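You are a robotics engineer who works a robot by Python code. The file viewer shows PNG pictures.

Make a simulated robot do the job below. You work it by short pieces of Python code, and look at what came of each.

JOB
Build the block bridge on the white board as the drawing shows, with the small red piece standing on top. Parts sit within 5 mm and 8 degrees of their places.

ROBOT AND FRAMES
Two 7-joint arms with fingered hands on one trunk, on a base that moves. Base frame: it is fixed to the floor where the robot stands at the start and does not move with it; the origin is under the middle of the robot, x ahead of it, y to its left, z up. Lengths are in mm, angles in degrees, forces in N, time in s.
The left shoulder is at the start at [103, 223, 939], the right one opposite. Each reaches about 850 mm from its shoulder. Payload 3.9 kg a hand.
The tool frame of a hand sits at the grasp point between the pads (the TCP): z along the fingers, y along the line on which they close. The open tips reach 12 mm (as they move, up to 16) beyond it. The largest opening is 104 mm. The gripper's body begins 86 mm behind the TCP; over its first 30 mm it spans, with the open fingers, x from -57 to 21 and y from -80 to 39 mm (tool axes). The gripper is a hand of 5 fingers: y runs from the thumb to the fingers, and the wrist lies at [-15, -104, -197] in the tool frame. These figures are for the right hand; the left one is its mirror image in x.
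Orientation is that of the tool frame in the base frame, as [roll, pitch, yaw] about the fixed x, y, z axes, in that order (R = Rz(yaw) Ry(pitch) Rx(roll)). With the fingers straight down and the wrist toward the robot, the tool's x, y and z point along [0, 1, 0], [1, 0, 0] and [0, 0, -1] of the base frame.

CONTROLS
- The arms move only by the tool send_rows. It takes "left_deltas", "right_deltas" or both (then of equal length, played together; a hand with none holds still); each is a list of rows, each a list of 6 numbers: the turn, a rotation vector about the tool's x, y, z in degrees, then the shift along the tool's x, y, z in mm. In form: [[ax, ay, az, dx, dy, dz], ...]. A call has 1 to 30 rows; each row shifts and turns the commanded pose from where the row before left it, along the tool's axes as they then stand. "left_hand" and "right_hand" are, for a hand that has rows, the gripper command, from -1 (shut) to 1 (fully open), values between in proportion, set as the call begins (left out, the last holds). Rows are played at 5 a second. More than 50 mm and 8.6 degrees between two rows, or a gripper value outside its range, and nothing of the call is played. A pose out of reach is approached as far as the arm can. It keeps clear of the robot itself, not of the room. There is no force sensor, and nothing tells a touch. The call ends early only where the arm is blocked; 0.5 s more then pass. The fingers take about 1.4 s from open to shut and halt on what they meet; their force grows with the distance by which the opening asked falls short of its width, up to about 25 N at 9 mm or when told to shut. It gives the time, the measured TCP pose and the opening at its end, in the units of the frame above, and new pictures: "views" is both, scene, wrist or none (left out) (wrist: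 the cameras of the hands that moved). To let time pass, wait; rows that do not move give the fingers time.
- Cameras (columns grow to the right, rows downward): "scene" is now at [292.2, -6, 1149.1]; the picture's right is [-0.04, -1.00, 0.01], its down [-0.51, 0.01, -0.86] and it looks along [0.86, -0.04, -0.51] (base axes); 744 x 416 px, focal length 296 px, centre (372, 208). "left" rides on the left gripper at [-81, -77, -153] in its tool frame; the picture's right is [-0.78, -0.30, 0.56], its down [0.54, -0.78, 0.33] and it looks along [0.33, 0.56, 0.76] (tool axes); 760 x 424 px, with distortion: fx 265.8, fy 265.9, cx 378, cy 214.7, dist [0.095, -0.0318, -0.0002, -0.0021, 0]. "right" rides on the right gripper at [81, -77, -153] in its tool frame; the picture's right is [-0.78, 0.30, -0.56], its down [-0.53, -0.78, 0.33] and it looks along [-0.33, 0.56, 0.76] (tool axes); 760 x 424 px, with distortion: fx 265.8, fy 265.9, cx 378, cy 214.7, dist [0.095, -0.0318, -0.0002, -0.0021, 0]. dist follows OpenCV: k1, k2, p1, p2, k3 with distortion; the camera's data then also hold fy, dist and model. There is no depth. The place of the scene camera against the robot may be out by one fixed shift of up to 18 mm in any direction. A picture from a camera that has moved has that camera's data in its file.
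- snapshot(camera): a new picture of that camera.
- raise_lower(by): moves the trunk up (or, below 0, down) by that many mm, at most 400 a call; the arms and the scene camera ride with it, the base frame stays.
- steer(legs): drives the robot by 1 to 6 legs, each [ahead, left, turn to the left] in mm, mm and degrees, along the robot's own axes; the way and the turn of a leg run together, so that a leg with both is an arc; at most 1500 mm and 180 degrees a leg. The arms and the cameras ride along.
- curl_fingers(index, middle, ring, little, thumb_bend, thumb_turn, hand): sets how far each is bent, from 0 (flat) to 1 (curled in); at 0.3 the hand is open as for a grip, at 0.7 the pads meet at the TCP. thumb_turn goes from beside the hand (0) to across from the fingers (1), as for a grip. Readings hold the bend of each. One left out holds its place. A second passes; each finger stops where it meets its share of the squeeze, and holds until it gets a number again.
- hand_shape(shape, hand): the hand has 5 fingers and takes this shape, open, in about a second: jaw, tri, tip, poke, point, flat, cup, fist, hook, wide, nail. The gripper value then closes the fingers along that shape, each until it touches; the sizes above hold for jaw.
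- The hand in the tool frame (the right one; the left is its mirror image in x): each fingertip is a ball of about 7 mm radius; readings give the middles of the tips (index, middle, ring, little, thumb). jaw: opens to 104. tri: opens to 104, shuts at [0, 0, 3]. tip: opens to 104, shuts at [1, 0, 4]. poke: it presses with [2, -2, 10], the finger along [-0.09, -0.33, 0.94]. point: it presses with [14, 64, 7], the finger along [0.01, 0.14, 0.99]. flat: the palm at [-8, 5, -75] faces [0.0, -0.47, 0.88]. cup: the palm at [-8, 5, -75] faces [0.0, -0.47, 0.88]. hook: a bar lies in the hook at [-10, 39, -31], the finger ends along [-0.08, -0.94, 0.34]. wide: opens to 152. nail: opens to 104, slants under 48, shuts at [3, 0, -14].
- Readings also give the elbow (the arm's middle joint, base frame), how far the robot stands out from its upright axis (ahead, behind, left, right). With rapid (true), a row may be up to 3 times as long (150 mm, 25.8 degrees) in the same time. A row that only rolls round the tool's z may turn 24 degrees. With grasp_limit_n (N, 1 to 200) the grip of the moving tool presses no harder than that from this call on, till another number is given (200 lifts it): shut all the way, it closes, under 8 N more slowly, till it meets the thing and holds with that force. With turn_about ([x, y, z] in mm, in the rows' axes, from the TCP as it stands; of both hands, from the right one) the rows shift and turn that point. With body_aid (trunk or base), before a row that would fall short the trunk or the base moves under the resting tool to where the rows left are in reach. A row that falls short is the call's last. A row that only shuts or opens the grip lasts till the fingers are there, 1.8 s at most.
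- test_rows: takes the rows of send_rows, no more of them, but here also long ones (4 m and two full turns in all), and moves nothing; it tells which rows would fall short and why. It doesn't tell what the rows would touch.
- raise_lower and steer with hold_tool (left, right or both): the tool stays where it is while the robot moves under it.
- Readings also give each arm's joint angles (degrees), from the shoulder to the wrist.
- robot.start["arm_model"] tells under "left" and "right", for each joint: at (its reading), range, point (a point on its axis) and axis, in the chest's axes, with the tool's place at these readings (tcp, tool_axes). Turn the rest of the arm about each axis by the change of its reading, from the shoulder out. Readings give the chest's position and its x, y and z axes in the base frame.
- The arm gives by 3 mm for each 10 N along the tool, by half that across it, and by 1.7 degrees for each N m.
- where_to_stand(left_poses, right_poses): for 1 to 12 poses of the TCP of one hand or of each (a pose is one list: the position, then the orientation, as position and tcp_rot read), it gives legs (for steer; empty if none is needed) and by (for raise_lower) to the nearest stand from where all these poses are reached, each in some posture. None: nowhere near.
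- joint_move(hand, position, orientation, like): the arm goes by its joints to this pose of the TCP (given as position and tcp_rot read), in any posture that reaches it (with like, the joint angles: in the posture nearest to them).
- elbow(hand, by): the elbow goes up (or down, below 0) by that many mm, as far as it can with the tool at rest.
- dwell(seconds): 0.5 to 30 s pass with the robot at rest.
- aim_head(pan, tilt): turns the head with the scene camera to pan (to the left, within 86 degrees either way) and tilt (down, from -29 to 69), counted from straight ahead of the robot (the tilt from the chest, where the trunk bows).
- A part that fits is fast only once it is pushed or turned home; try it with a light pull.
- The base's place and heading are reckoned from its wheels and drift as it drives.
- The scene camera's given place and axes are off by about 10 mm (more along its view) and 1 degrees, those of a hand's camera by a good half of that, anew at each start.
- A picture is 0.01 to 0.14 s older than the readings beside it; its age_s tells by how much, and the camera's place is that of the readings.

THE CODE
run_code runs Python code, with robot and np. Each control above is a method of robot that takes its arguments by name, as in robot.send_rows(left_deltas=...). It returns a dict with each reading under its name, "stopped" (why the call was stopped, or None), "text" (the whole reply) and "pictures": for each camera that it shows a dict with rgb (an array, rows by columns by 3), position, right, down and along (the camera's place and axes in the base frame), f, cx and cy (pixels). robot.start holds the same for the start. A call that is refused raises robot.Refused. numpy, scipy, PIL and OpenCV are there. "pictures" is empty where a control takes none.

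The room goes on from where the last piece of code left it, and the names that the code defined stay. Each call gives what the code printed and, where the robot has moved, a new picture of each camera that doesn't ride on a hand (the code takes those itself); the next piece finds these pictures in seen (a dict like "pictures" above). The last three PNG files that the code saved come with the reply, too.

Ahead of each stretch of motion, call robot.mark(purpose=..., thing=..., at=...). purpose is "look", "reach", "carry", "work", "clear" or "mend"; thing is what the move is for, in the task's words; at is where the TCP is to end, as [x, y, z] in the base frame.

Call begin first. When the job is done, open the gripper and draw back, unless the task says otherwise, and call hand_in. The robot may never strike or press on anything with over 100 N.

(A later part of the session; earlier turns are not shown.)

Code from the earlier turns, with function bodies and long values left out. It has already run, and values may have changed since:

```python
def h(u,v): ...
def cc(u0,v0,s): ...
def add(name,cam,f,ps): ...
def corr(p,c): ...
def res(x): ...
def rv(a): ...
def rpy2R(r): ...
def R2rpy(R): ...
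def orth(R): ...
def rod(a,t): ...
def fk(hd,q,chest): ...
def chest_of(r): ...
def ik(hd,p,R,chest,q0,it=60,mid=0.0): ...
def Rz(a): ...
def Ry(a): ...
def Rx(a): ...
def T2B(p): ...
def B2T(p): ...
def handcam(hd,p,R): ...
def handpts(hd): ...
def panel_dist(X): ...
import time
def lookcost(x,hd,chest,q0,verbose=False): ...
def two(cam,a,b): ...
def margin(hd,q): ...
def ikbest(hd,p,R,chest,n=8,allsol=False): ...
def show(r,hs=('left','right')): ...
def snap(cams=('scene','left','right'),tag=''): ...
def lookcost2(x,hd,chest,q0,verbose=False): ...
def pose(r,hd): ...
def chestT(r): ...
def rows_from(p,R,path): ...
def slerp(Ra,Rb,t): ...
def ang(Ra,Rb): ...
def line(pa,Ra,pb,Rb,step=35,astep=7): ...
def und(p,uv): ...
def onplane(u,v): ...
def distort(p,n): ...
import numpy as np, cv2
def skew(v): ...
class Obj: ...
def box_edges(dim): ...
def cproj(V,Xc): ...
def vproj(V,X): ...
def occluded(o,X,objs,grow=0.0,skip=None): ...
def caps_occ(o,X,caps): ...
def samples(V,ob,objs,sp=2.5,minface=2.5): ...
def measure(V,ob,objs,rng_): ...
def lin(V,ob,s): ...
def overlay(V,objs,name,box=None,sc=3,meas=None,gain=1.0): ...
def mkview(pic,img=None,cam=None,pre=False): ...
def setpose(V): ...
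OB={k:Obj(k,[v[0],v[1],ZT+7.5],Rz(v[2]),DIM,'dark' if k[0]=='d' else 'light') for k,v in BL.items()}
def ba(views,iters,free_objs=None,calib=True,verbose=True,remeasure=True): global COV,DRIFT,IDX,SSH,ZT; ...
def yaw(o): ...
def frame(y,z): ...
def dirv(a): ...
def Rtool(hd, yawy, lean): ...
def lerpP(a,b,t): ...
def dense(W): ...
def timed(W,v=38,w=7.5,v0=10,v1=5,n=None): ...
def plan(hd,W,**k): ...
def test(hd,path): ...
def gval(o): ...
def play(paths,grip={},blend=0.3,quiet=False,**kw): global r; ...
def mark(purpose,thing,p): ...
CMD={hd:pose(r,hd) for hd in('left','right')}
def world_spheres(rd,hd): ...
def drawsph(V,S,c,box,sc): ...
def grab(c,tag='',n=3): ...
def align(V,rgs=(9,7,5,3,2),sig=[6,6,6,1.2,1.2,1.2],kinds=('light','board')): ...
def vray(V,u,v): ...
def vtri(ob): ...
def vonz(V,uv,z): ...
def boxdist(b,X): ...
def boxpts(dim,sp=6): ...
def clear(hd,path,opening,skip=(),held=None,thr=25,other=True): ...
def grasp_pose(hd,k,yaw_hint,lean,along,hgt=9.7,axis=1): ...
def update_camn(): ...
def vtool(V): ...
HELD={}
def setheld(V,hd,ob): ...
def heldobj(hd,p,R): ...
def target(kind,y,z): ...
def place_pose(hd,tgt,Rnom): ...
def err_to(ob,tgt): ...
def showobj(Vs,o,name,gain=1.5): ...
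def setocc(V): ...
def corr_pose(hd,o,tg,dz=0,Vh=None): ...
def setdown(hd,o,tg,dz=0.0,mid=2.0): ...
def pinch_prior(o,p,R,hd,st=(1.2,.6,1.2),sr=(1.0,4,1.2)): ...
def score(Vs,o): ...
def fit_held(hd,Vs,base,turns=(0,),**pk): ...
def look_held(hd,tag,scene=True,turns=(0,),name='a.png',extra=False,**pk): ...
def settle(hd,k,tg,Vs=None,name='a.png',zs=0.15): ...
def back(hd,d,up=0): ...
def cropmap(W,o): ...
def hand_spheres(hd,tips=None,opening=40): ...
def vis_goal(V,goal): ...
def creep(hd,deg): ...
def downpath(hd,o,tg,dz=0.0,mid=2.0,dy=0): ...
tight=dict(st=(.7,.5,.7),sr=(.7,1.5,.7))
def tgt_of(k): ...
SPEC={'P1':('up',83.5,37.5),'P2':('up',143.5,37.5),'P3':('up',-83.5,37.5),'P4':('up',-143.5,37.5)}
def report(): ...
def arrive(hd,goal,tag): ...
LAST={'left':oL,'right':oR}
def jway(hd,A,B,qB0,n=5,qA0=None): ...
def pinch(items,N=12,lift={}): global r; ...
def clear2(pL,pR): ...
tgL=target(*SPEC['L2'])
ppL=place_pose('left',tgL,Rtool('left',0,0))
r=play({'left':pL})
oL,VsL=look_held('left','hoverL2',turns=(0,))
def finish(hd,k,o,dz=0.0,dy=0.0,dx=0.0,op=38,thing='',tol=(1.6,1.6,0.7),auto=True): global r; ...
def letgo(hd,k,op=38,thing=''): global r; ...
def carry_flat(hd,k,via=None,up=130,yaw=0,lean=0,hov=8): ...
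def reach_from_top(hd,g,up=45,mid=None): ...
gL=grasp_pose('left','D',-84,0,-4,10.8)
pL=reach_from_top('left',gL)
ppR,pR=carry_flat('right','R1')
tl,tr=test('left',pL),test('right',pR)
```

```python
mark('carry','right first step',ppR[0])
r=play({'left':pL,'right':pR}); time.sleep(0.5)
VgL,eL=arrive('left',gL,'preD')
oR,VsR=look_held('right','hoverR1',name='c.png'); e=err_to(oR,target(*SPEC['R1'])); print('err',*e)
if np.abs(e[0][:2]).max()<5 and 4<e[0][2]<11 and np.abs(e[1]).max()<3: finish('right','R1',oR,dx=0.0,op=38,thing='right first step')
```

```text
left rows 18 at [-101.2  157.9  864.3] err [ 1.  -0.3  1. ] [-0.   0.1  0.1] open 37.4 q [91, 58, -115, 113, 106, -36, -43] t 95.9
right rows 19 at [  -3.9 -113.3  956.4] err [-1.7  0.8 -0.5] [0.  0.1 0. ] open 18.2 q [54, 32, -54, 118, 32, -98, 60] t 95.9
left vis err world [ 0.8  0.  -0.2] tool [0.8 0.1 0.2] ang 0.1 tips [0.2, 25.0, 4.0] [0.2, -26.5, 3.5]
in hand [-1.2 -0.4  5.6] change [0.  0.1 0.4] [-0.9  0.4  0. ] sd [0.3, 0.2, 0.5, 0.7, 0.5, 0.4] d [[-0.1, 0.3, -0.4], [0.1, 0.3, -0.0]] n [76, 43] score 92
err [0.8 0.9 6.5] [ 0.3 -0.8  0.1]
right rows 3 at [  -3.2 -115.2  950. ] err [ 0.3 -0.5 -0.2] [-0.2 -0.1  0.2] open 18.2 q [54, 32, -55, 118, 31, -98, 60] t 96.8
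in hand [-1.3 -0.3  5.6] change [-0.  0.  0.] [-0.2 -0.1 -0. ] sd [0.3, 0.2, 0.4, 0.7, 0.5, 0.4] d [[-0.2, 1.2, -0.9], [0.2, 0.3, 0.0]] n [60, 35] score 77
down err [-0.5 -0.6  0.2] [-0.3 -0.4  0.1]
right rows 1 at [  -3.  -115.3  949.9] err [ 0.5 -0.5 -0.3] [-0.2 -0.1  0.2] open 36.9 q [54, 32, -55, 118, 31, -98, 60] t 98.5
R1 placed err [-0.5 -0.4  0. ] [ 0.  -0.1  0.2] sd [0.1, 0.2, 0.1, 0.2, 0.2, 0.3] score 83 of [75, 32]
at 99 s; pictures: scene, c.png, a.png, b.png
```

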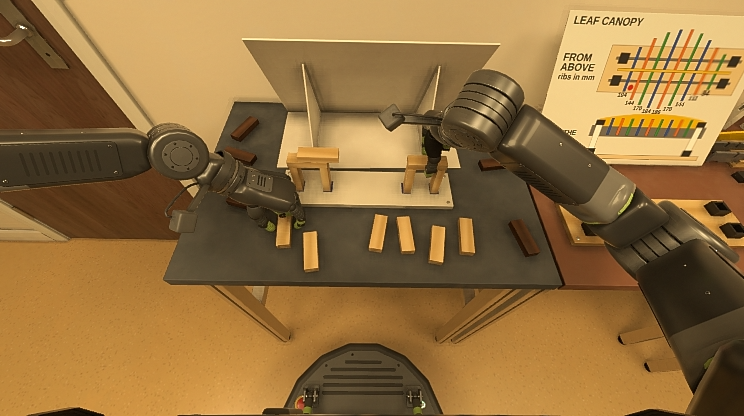

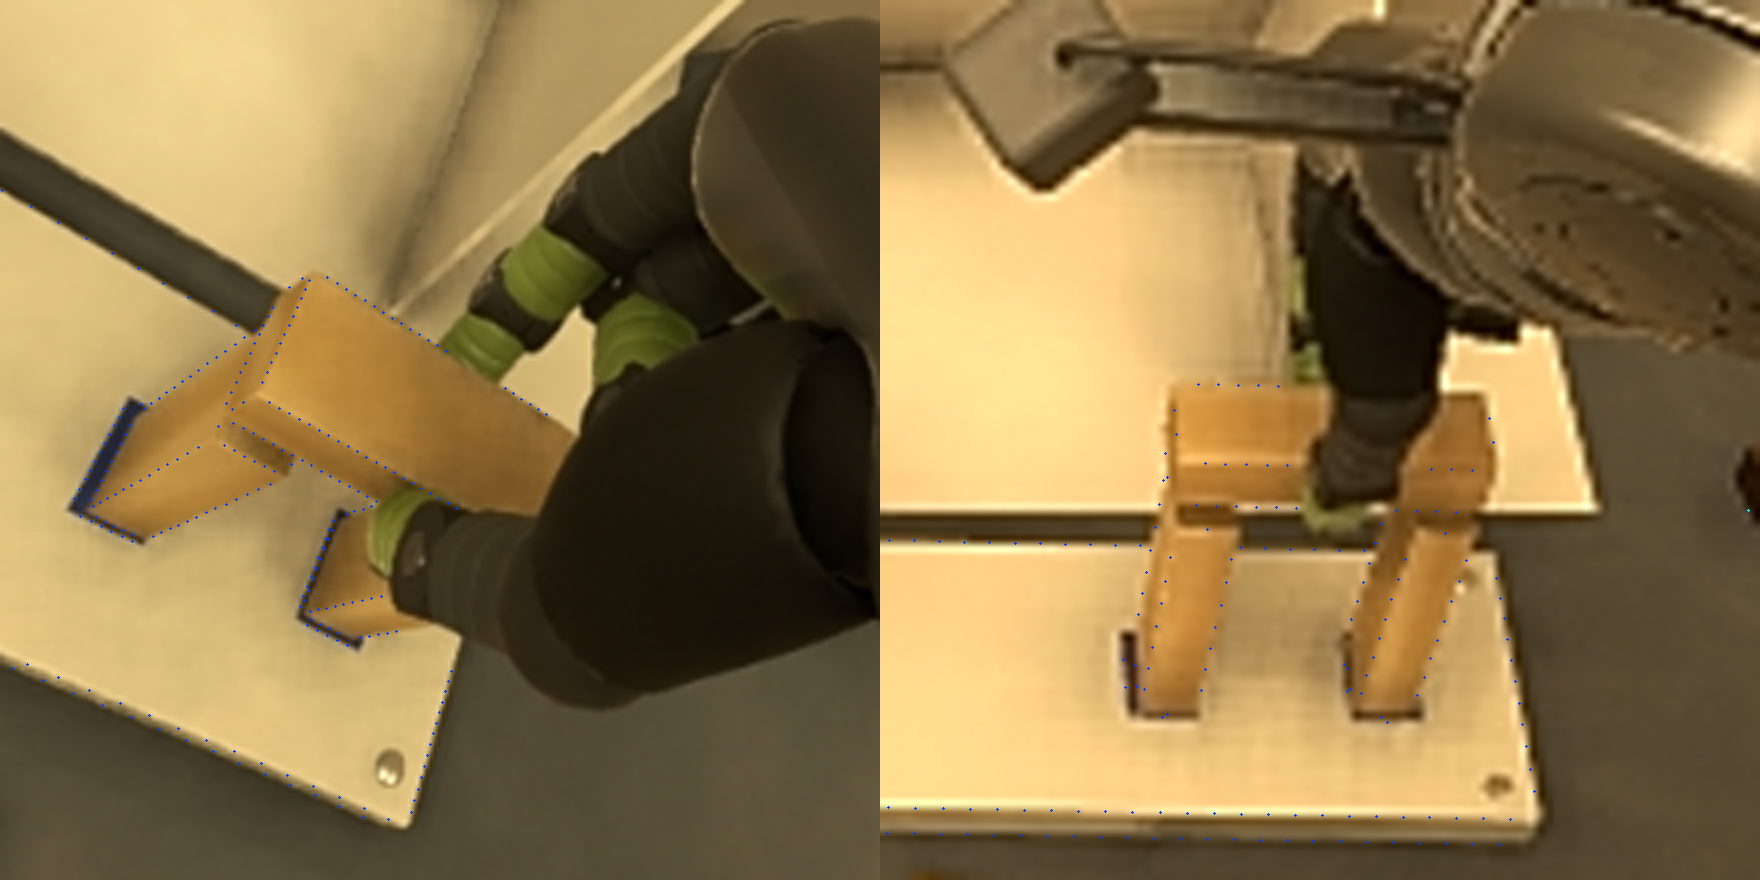

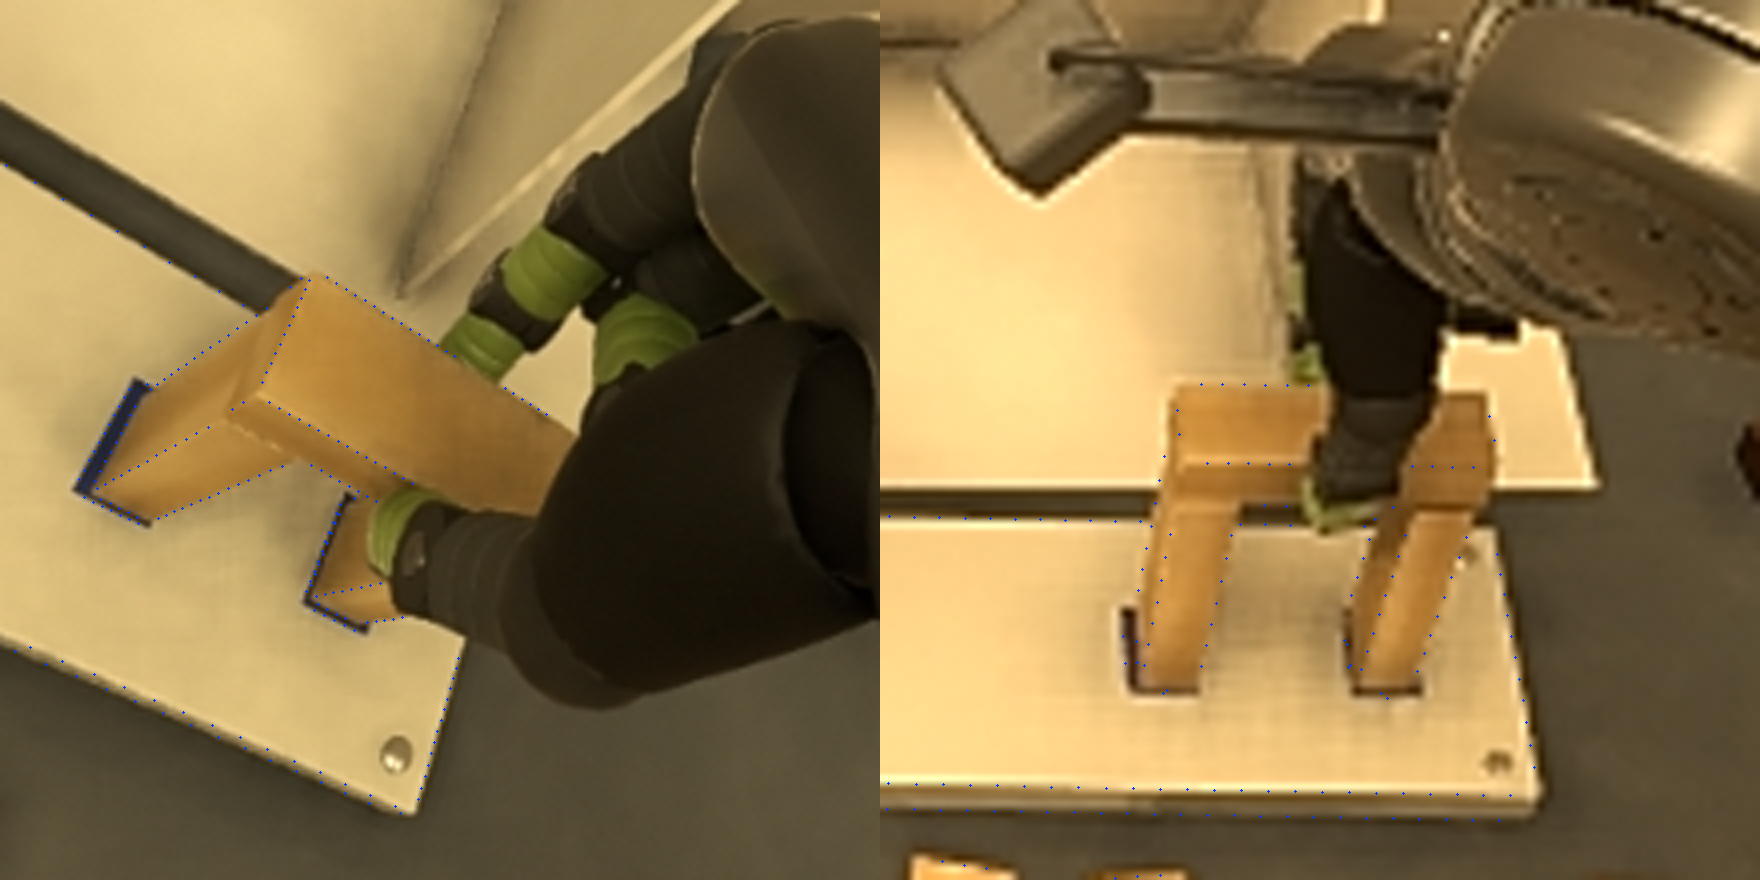

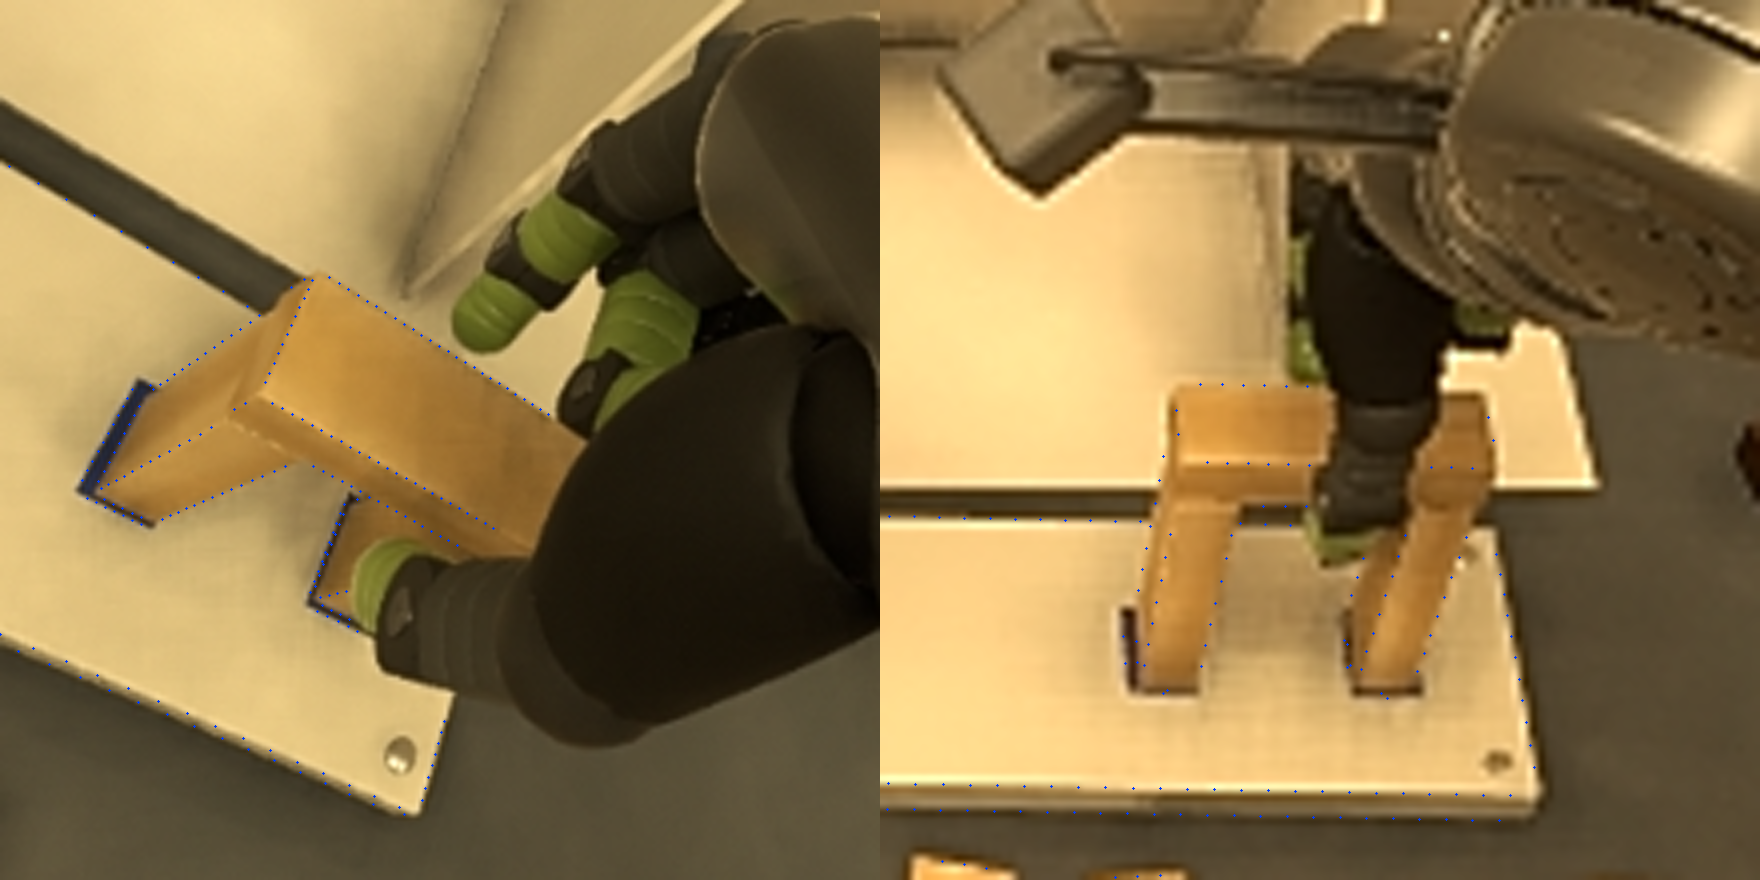

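```python
def cycle(hc,k,hr,blk,g,thing,pathr=None,pathc=None,op=38,turns=(0,),grip=None):
    global r
    pp,pc=carry_flat(hc,k) if pathc is None else pathc
    pr=reach_from_top(hr,g) if pathr is None else pathr
    tc,tr=test(hc,pc),test(hr,pr); P={hc:pc,hr:pr}
    cc_=clear(hc,pc,22,held=HELD[hc],other=False); cr=clear(hr,pr,op,other=False); c2=clear2(P['left'],P['right'])
    print(hc,len(pc),tc,cc_); print(hr,len(pr),tr,cr); print('hands',c2)
    if not('every' in tc and 'every' in tr) or min([v[0] for v in cc_.values()]+[9])<3 or min([v[0] for v in cr.values()]+[9])<2 or c2[0]<40: print('NOT PLAYED'); return None
    mark('carry',thing,pp[0]); r=play(P,grip or {}); time.sleep(0.5)
    VG[hr]=arrive(hr,g,'pre'+blk)[0]
    o,Vs=look_held(hc,'hover'+k,name='c.png',turns=turns); e=err_to(o,target(*SPEC[k])); print('err',*e); LAST[hc]=o
    return np.abs(e[0][:2]).max()<5 and 3.5<e[0][2]<11 and np.abs(e[1]).max()<3
VG={'left':VgL}
mark('reach','light block for the left third step',CMD['left'][0])
pinch({'left':('D',VG['left'])})
ok=cycle('left','L3','right','J',grasp_pose('right','J',85,0,0,10.6),'left third step')
if ok: finish('left','L3',LAST['left'],dz=0.1,dx=0.0,op=40,thing='left third step')
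```

```text
left rows 3 at [-101.3  157.7  864. ] err [ 0.6 -0.4  0.4] [-0.   0.1  0.1] open 21.1 q [91, 58, -115, 113, 106, -36, -43] t 100.4
in hand [-4.1  0.5  7.1] change [0.7 1.1 0.7] [-0.3  0.9 -0.6] sd [0.3, 0.4, 0.7, 0.5, 0.6, 0.4] d [[-0.2, 0.2, -0.9]] n [87] score 79
left 17 every row is in reach {'E': (19.7, 'row0.0', 's10'), 'held-E': (23.8, 'row0.3'), 'held-board': (19.0, 'row0.0'), 'table': (15.1, 'row0.0', 's24'), 'held-table': (11.4, 'row0.0'), 'L1': (24.2, 'row1.7', 's39'), 'L2': (12.1, 'row16.0', 's24'), 'held-L2': (8.0, 'row16.0'), 'held-L1': (23.0, 'row16.0')}
right 18 every row is in reach {'P3': (23.5, 'row0.0', 's24'), 'P4': (24.3, 'row0.0', 's11'), 'R1': (6.6, 'row0.0', 's11'), 'I': (4.2, 'row17.0', 's9'), 'J': (6.4, 'row16.3', 's24'), 'table': (3.6, 'row17.0', 's24')}
hands (173, 2)
left rows 17 at [ -4.4  76.9 988.2] err [-1.   0.9 -0.5] [ 0.1 -0.1 -0.3] open 21.1 q [107, 32, -111, 116, 58, -70, 92] t 105.1
right rows 18 at [-115.7 -198.3  862.3] err [-1.2 -0.8 -0.8] [0.  0.1 0. ] open 37.1 q [34, 58, -46, 114, 88, -66, -46] t 105.1
right vis err world [-0.1 -0.2 -1.5] tool [ 0.1 -0.2  1.5] ang 0.3 tips [0.4, 25.9, 3.6] [-0.4, -27.1, 2.9]
in hand [-4.2  0.3  7. ] change [-0.1 -0.2 -0.1] [-0.3 -0.2  0.2] sd [0.3, 0.2, 0.5, 0.6, 0.6, 0.4] d [[0.1, -0.3, 1.0], [-0.1, 0.5, -0.4]] n [82, 50] score 101
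err [0.5 1.2 8.1] [-0.3 -0.3 -0.4]
left rows 3 at [ -3.6  73.9 980.4] err [ 0.6 -1.  -0.1] [-0.2 -0.3 -0.1] open 21.1 q [106, 32, -111, 116, 57, -70, 94] t 106.2
in hand [-4.2  0.4  7.3] change [0.1 0.1 0.3] [-0.2  0.5 -0.1] sd [0.3, 0.2, 0.4, 0.5, 0.5, 0.3] d [[0.1, -0.1, -0.5], [0.1, 0.4, -0.2]] n [75, 39] score 97
down err [ 0.2 -1.2 -0.7] [ 0.3 -0.4  0.2]
at 106 s; pictures: scene, c.png, a.png
```

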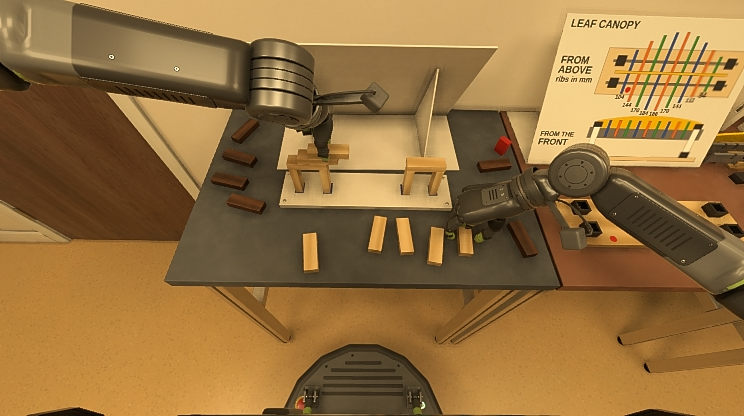

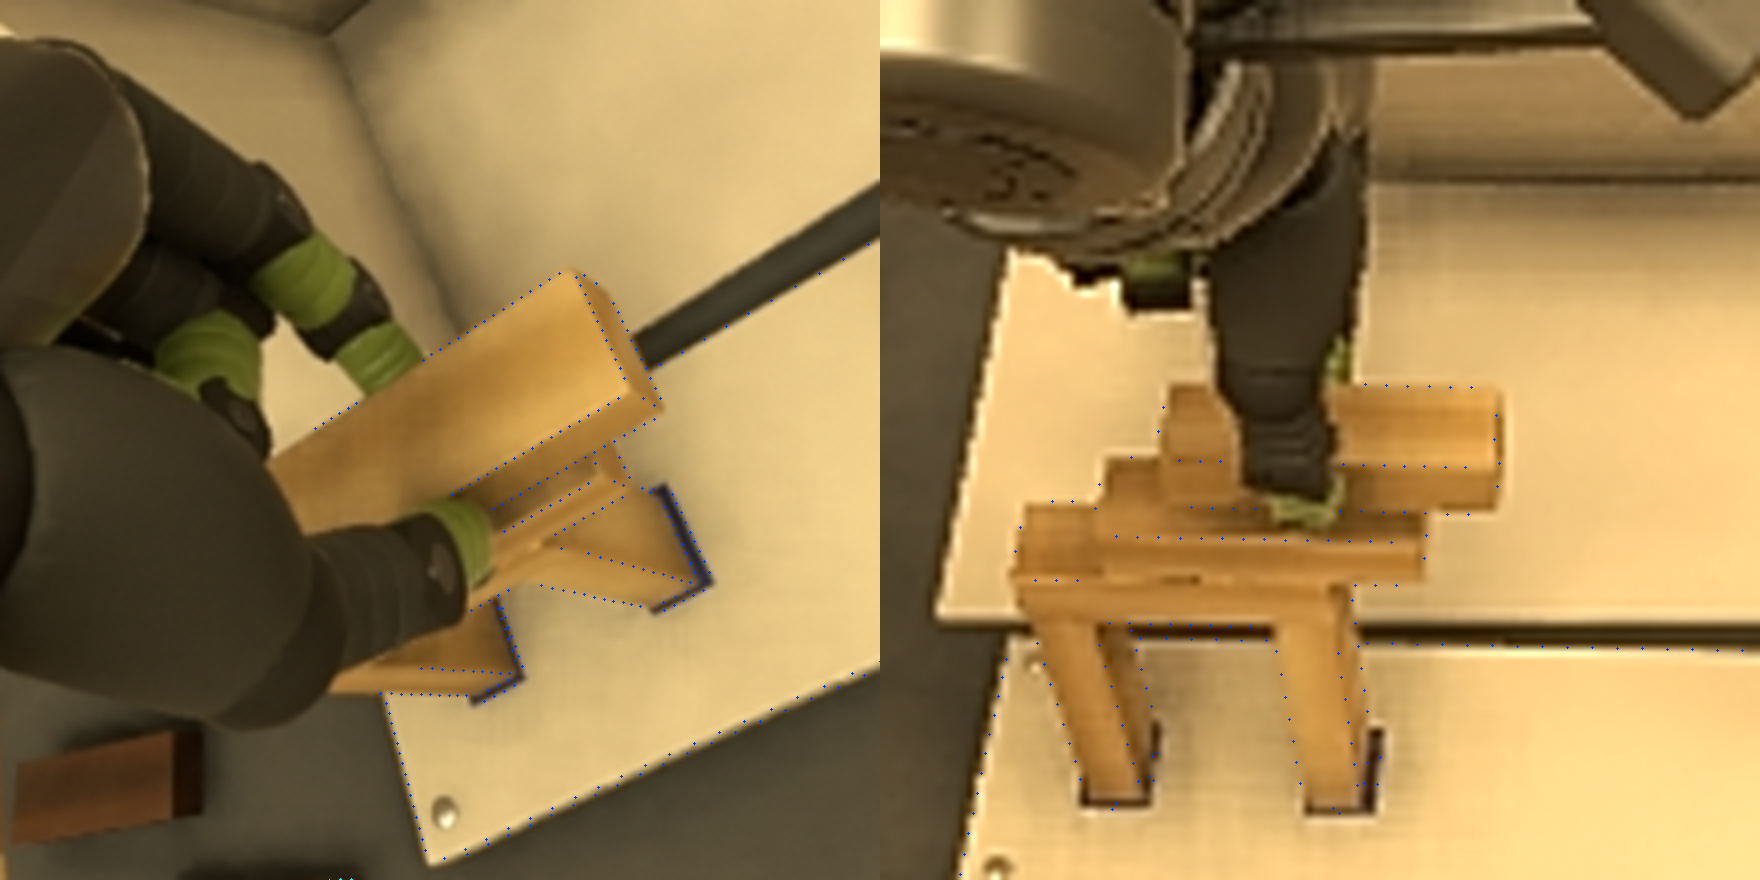

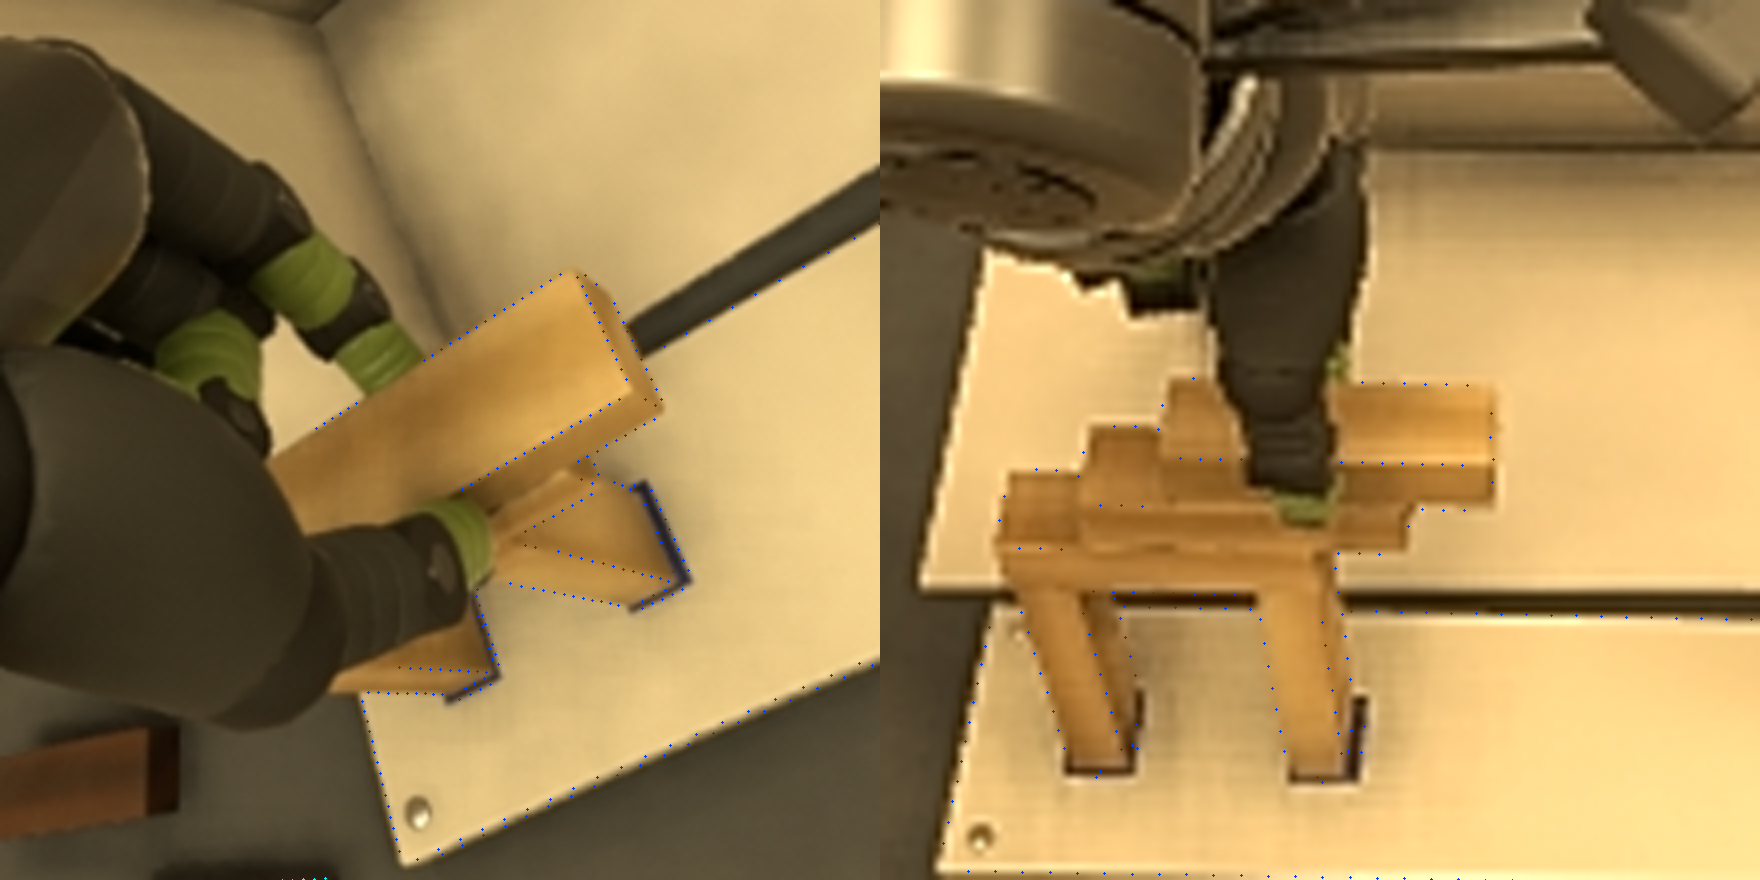

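```python
letgo('left','L3',40,'left third step')
mark('reach','light block for the right second step',CMD['right'][0])
pinch({'right':('J',VG['right'])},lift={'right':0.5})
for k in('d1','d2','d3','d4','d5','d6','red'): print(k,OB[k].p,round(yaw(OB[k]),1))
for k,yh in(('d2',-18),('d3',-13),('d4',-15)):
    for ln in(10,20,30):
        g=grasp_pose('left',k,yh,ln,12,10.5); print(k,ln,clear('left',[(g[0]+[0,0,60],g[1]),g],40,thr=45))
```

```text
left rows 1 at [ -3.5  74.4 980.7] err [ 0.6 -0.5  0.2] [-0.2 -0.3 -0.1] open 39.6 q [106, 32, -111, 116, 57, -70, 93] t 107.9
L3 placed err [-0.1 -0.9 -0. ] [ 0.1 -0.1  0.2] sd [0.1, 0.1, 0.1, 0.2, 0.2, 0.2] score 101 of [93, 36]
right rows 3 at [-114.6 -197.   863. ] err [ 0.3  0.8 -0.3] [0.1 0.1 0. ] open 20.3 q [35, 58, -46, 114, 88, -66, -45] t 109.1
in hand [-1.2 -0.6  5.7] change [-1.  -0.2  0.4] [ 0.3 -0.2 -0. ] sd [0.3, 0.5, 0.8, 0.6, 0.7, 0.4] d [[-0.3, 0.4, -0.9]] n [71] score 62
d1 [173.8 300.9 856.6] -24.1
d2 [ 82.7 292.7 856.7] -108.6
d3 [ 14.5 297.5 856.7] -103.6
d4 [-44.8 247.3 856.7] -105.5
d5 [  78.1 -300.9  856.7] -79.5
d6 [-115.4 -312.8  856.6] 12.4
red [ 130.3 -328.3  869.2] -57.9
d2 10 {'d2': (7.4, 'row1.0', 's24'), 'd3': (11.9, 'row1.0', 's21'), 'table': (3.5, 'row1.0', 's24'), 'd1': (35.1, 'row1.0', 's33')}
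d2 20 {'d2': (7.4, 'row1.0', 's24'), 'd3': (11.3, 'row1.0', 's21'), 'table': (3.5, 'row1.0', 's24'), 'd1': (36.0, 'row1.0', 's11'), 'L1': (28.8, 'row1.0', 's55'), 'L2': (34.8, 'row1.0', 's56'), 'P2': (40.1, 'row1.0', 's55')}
d2 30 {'d2': (7.4, 'row1.0', 's24'), 'd3': (10.4, 'row1.0', 's20'), 'L1': (10.6, 'row1.0', 's55'), 'L2': (21.2, 'row1.0', 's56'), 'L3': (35.4, 'row0.7', 's56'), 'table': (3.5, 'row1.0', 's24'), 'd1': (36.0, 'row1.0', 's11'), 'P2': (17.5, 'row1.0', 's55')}
d3 10 {'d2': (11.3, 'row1.0', 's8'), 'd3': (7.4, 'row1.0', 's24'), 'd4': (3.6, 'row1.0', 's22'), 'table': (3.5, 'row1.0', 's24')}
d3 20 {'d2': (10.8, 'row1.0', 's8'), 'd3': (7.4, 'row1.0', 's24'), 'd4': (1.8, 'row1.0', 's22'), 'table': (3.5, 'row1.0', 's24')}
d3 30 {'d2': (10.1, 'row1.0', 's8'), 'd3': (7.4, 'row1.0', 's24'), 'd4': (-0.1, 'row1.0', 's22'), 'table': (3.5, 'row1.0', 's24')}
d4 10 {'d4': (7.4, 'row1.0', 's24'), 'table': (3.5, 'row1.0', 's24'), 'd3': (31.1, 'row1.0', 's11'), 'board': (37.6, 'row1.0', 's7')}
d4 20 {'d4': (7.4, 'row1.0', 's24'), 'L1': (36.8, 'row0.7', 's0'), 'table': (3.5, 'row1.0', 's24'), 'd3': (31.1, 'row1.0', 's11'), 'board': (33.4, 'row1.0', 's6'), 'P2': (38.7, 'row1.0', 's0')}
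d4 30 {'P2': (30.4, 'row1.0', 's0'), 'L1': (28.4, 'row0.7', 's0'), 'd4': (7.4, 'row1.0', 's24'), 'table': (3.5, 'row1.0', 's24'), 'd3': (31.1, 'row1.0', 's11'), 'board': (28.3, 'row1.0', 's5')}
at 109 s; pictures: scene, b.png, c.png
```

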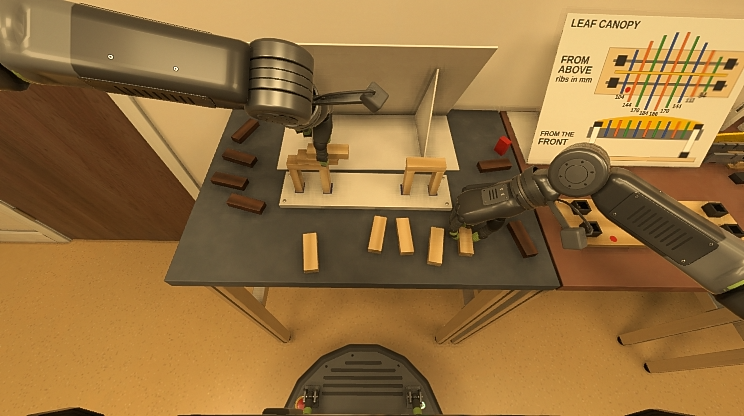

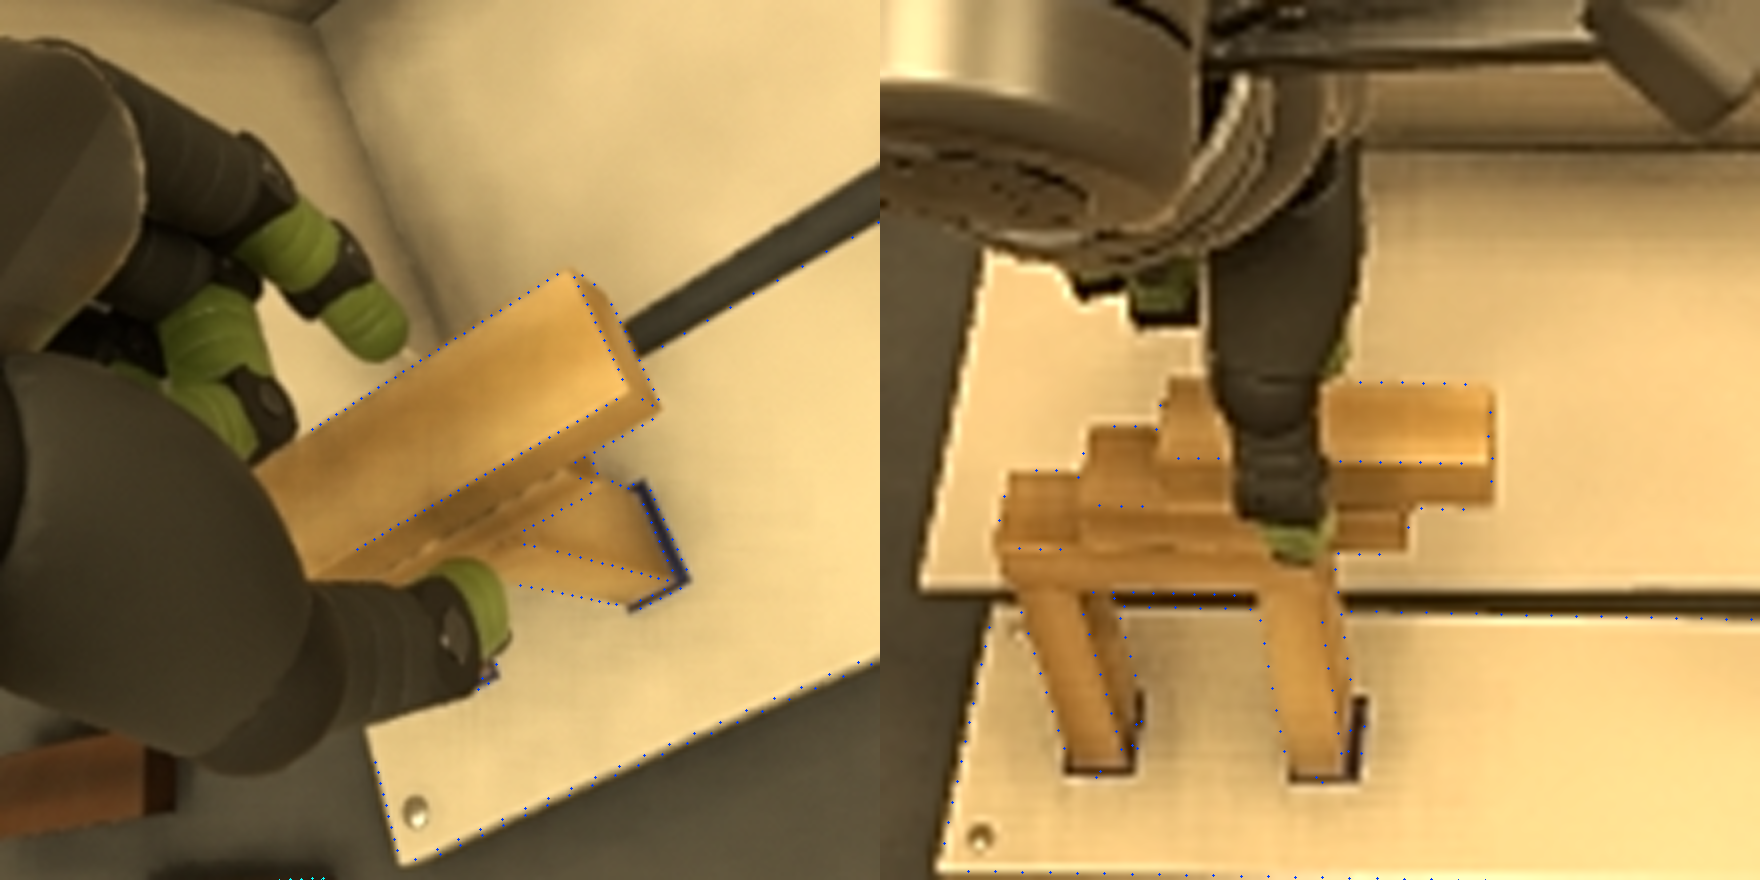

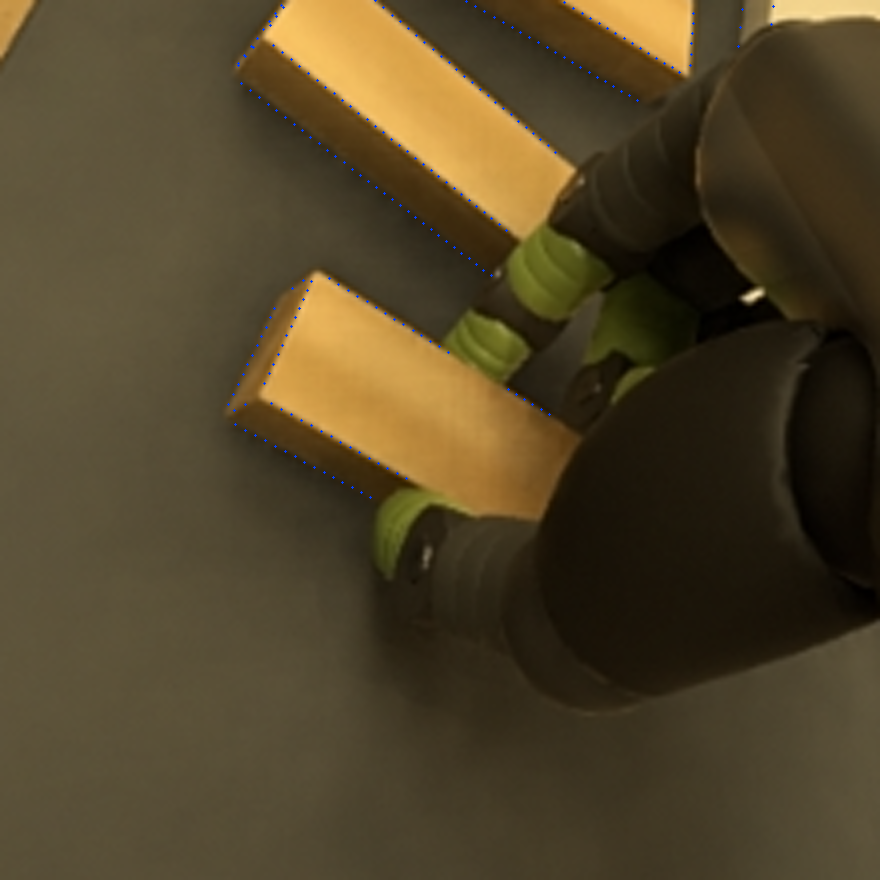

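```python
g=grasp_pose('left','d4',-15,18,15,10.6)
pr=plan('left',[back('left',45),([-50,170,1020],slerp(CMD['left'][1],g[1],.5)),(g[0]+[-5,5,95],g[1]),g],v0=6)
ok=cycle('right','R2','left','d4',g,'right second step',pathr=pr,op=40)
if ok: finish('right','R2',LAST['right'],dz=0.1,dx=0.0,op=38,thing='right second step')
```

```text
right 17 every row is in reach {'I': (16.9, 'row0.0', 's10'), 'table': (15.0, 'row0.0', 's24'), 'held-table': (13.0, 'row0.0'), 'held-R1': (8.0, 'row16.0'), 'R1': (10.5, 'row16.0', 's24'), 'held-P3': (23.0, 'row16.0'), 'held-P4': (23.3, 'row16.0')}
left 14 every row is in reach {'L2': (16.5, 'row0.0', 's11'), 'L3': (7.0, 'row0.0', 's11'), 'd4': (7.4, 'row13.0', 's24'), 'table': (3.6, 'row13.0', 's24')}
hands (158, 16)
right rows 17 at [ -0.9 -94.2 972.7] err [1.1 0.1 0.3] [ 0.  -0.   0.3] open 19.5 q [58, 29, -56, 116, 33, -100, 62] t 113.7
left rows 14 at [-48.1 231.8 862.7] err [ 0.5  0.1 -0.2] [-0.3 -0.1  0.1] open 40.9 q [94, 53, -124, 125, 27, -66, 76] t 113.7
left vis err world [ 0.9  0.4 -1. ] tool [0.3 0.8 1.2] ang 0.7 tips [-0.1, 26.8, 3.4] [0.1, -28.1, 2.5]
in hand [-1.2 -0.4  6.1] change [-0.   0.2  0.4] [-0.9 -0.1  0.2] sd [0.3, 0.2, 0.5, 0.6, 0.5, 0.4] d [[0.6, 0.9, -1.1], [0.2, 0.3, -0.1]] n [75, 48] score 96
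err [2.1 0.6 7.6] [-0.3 -0.9  0.1]
right rows 3 at [ -5.  -94.4 965.6] err [-1.2  0.4  0.6] [-0.3 -0.2  0.1] open 19.6 q [57, 29, -56, 116, 33, -100, 62] t 114.6
in hand [-1.2 -0.3  6.2] change [-0.   0.1  0. ] [-0.4 -0.2 -0. ] sd [0.3, 0.2, 0.4, 0.6, 0.5, 0.4] d [[0.3, 1.7, -0.2], [0.3, 0.3, 0.0]] n [68, 32] score 85
down err [-0.7 -0.4 -0.5] [-0.5 -0.5 -0.1]
right rows 1 at [ -4.9 -94.6 965.6] err [-1.2  0.3  0.6] [-0.2 -0.1 -0. ] open 36.2 q [58, 29, -56, 116, 33, -100, 62] t 116.4
R2 placed err [-1.  -0.6 -0. ] [-0.  -0.1  0.6] sd [0.1, 0.1, 0.1, 0.2, 0.2, 0.3] score 96 of [84, 34]
at 116 s; pictures: scene, c.png, a.png, b.png
```

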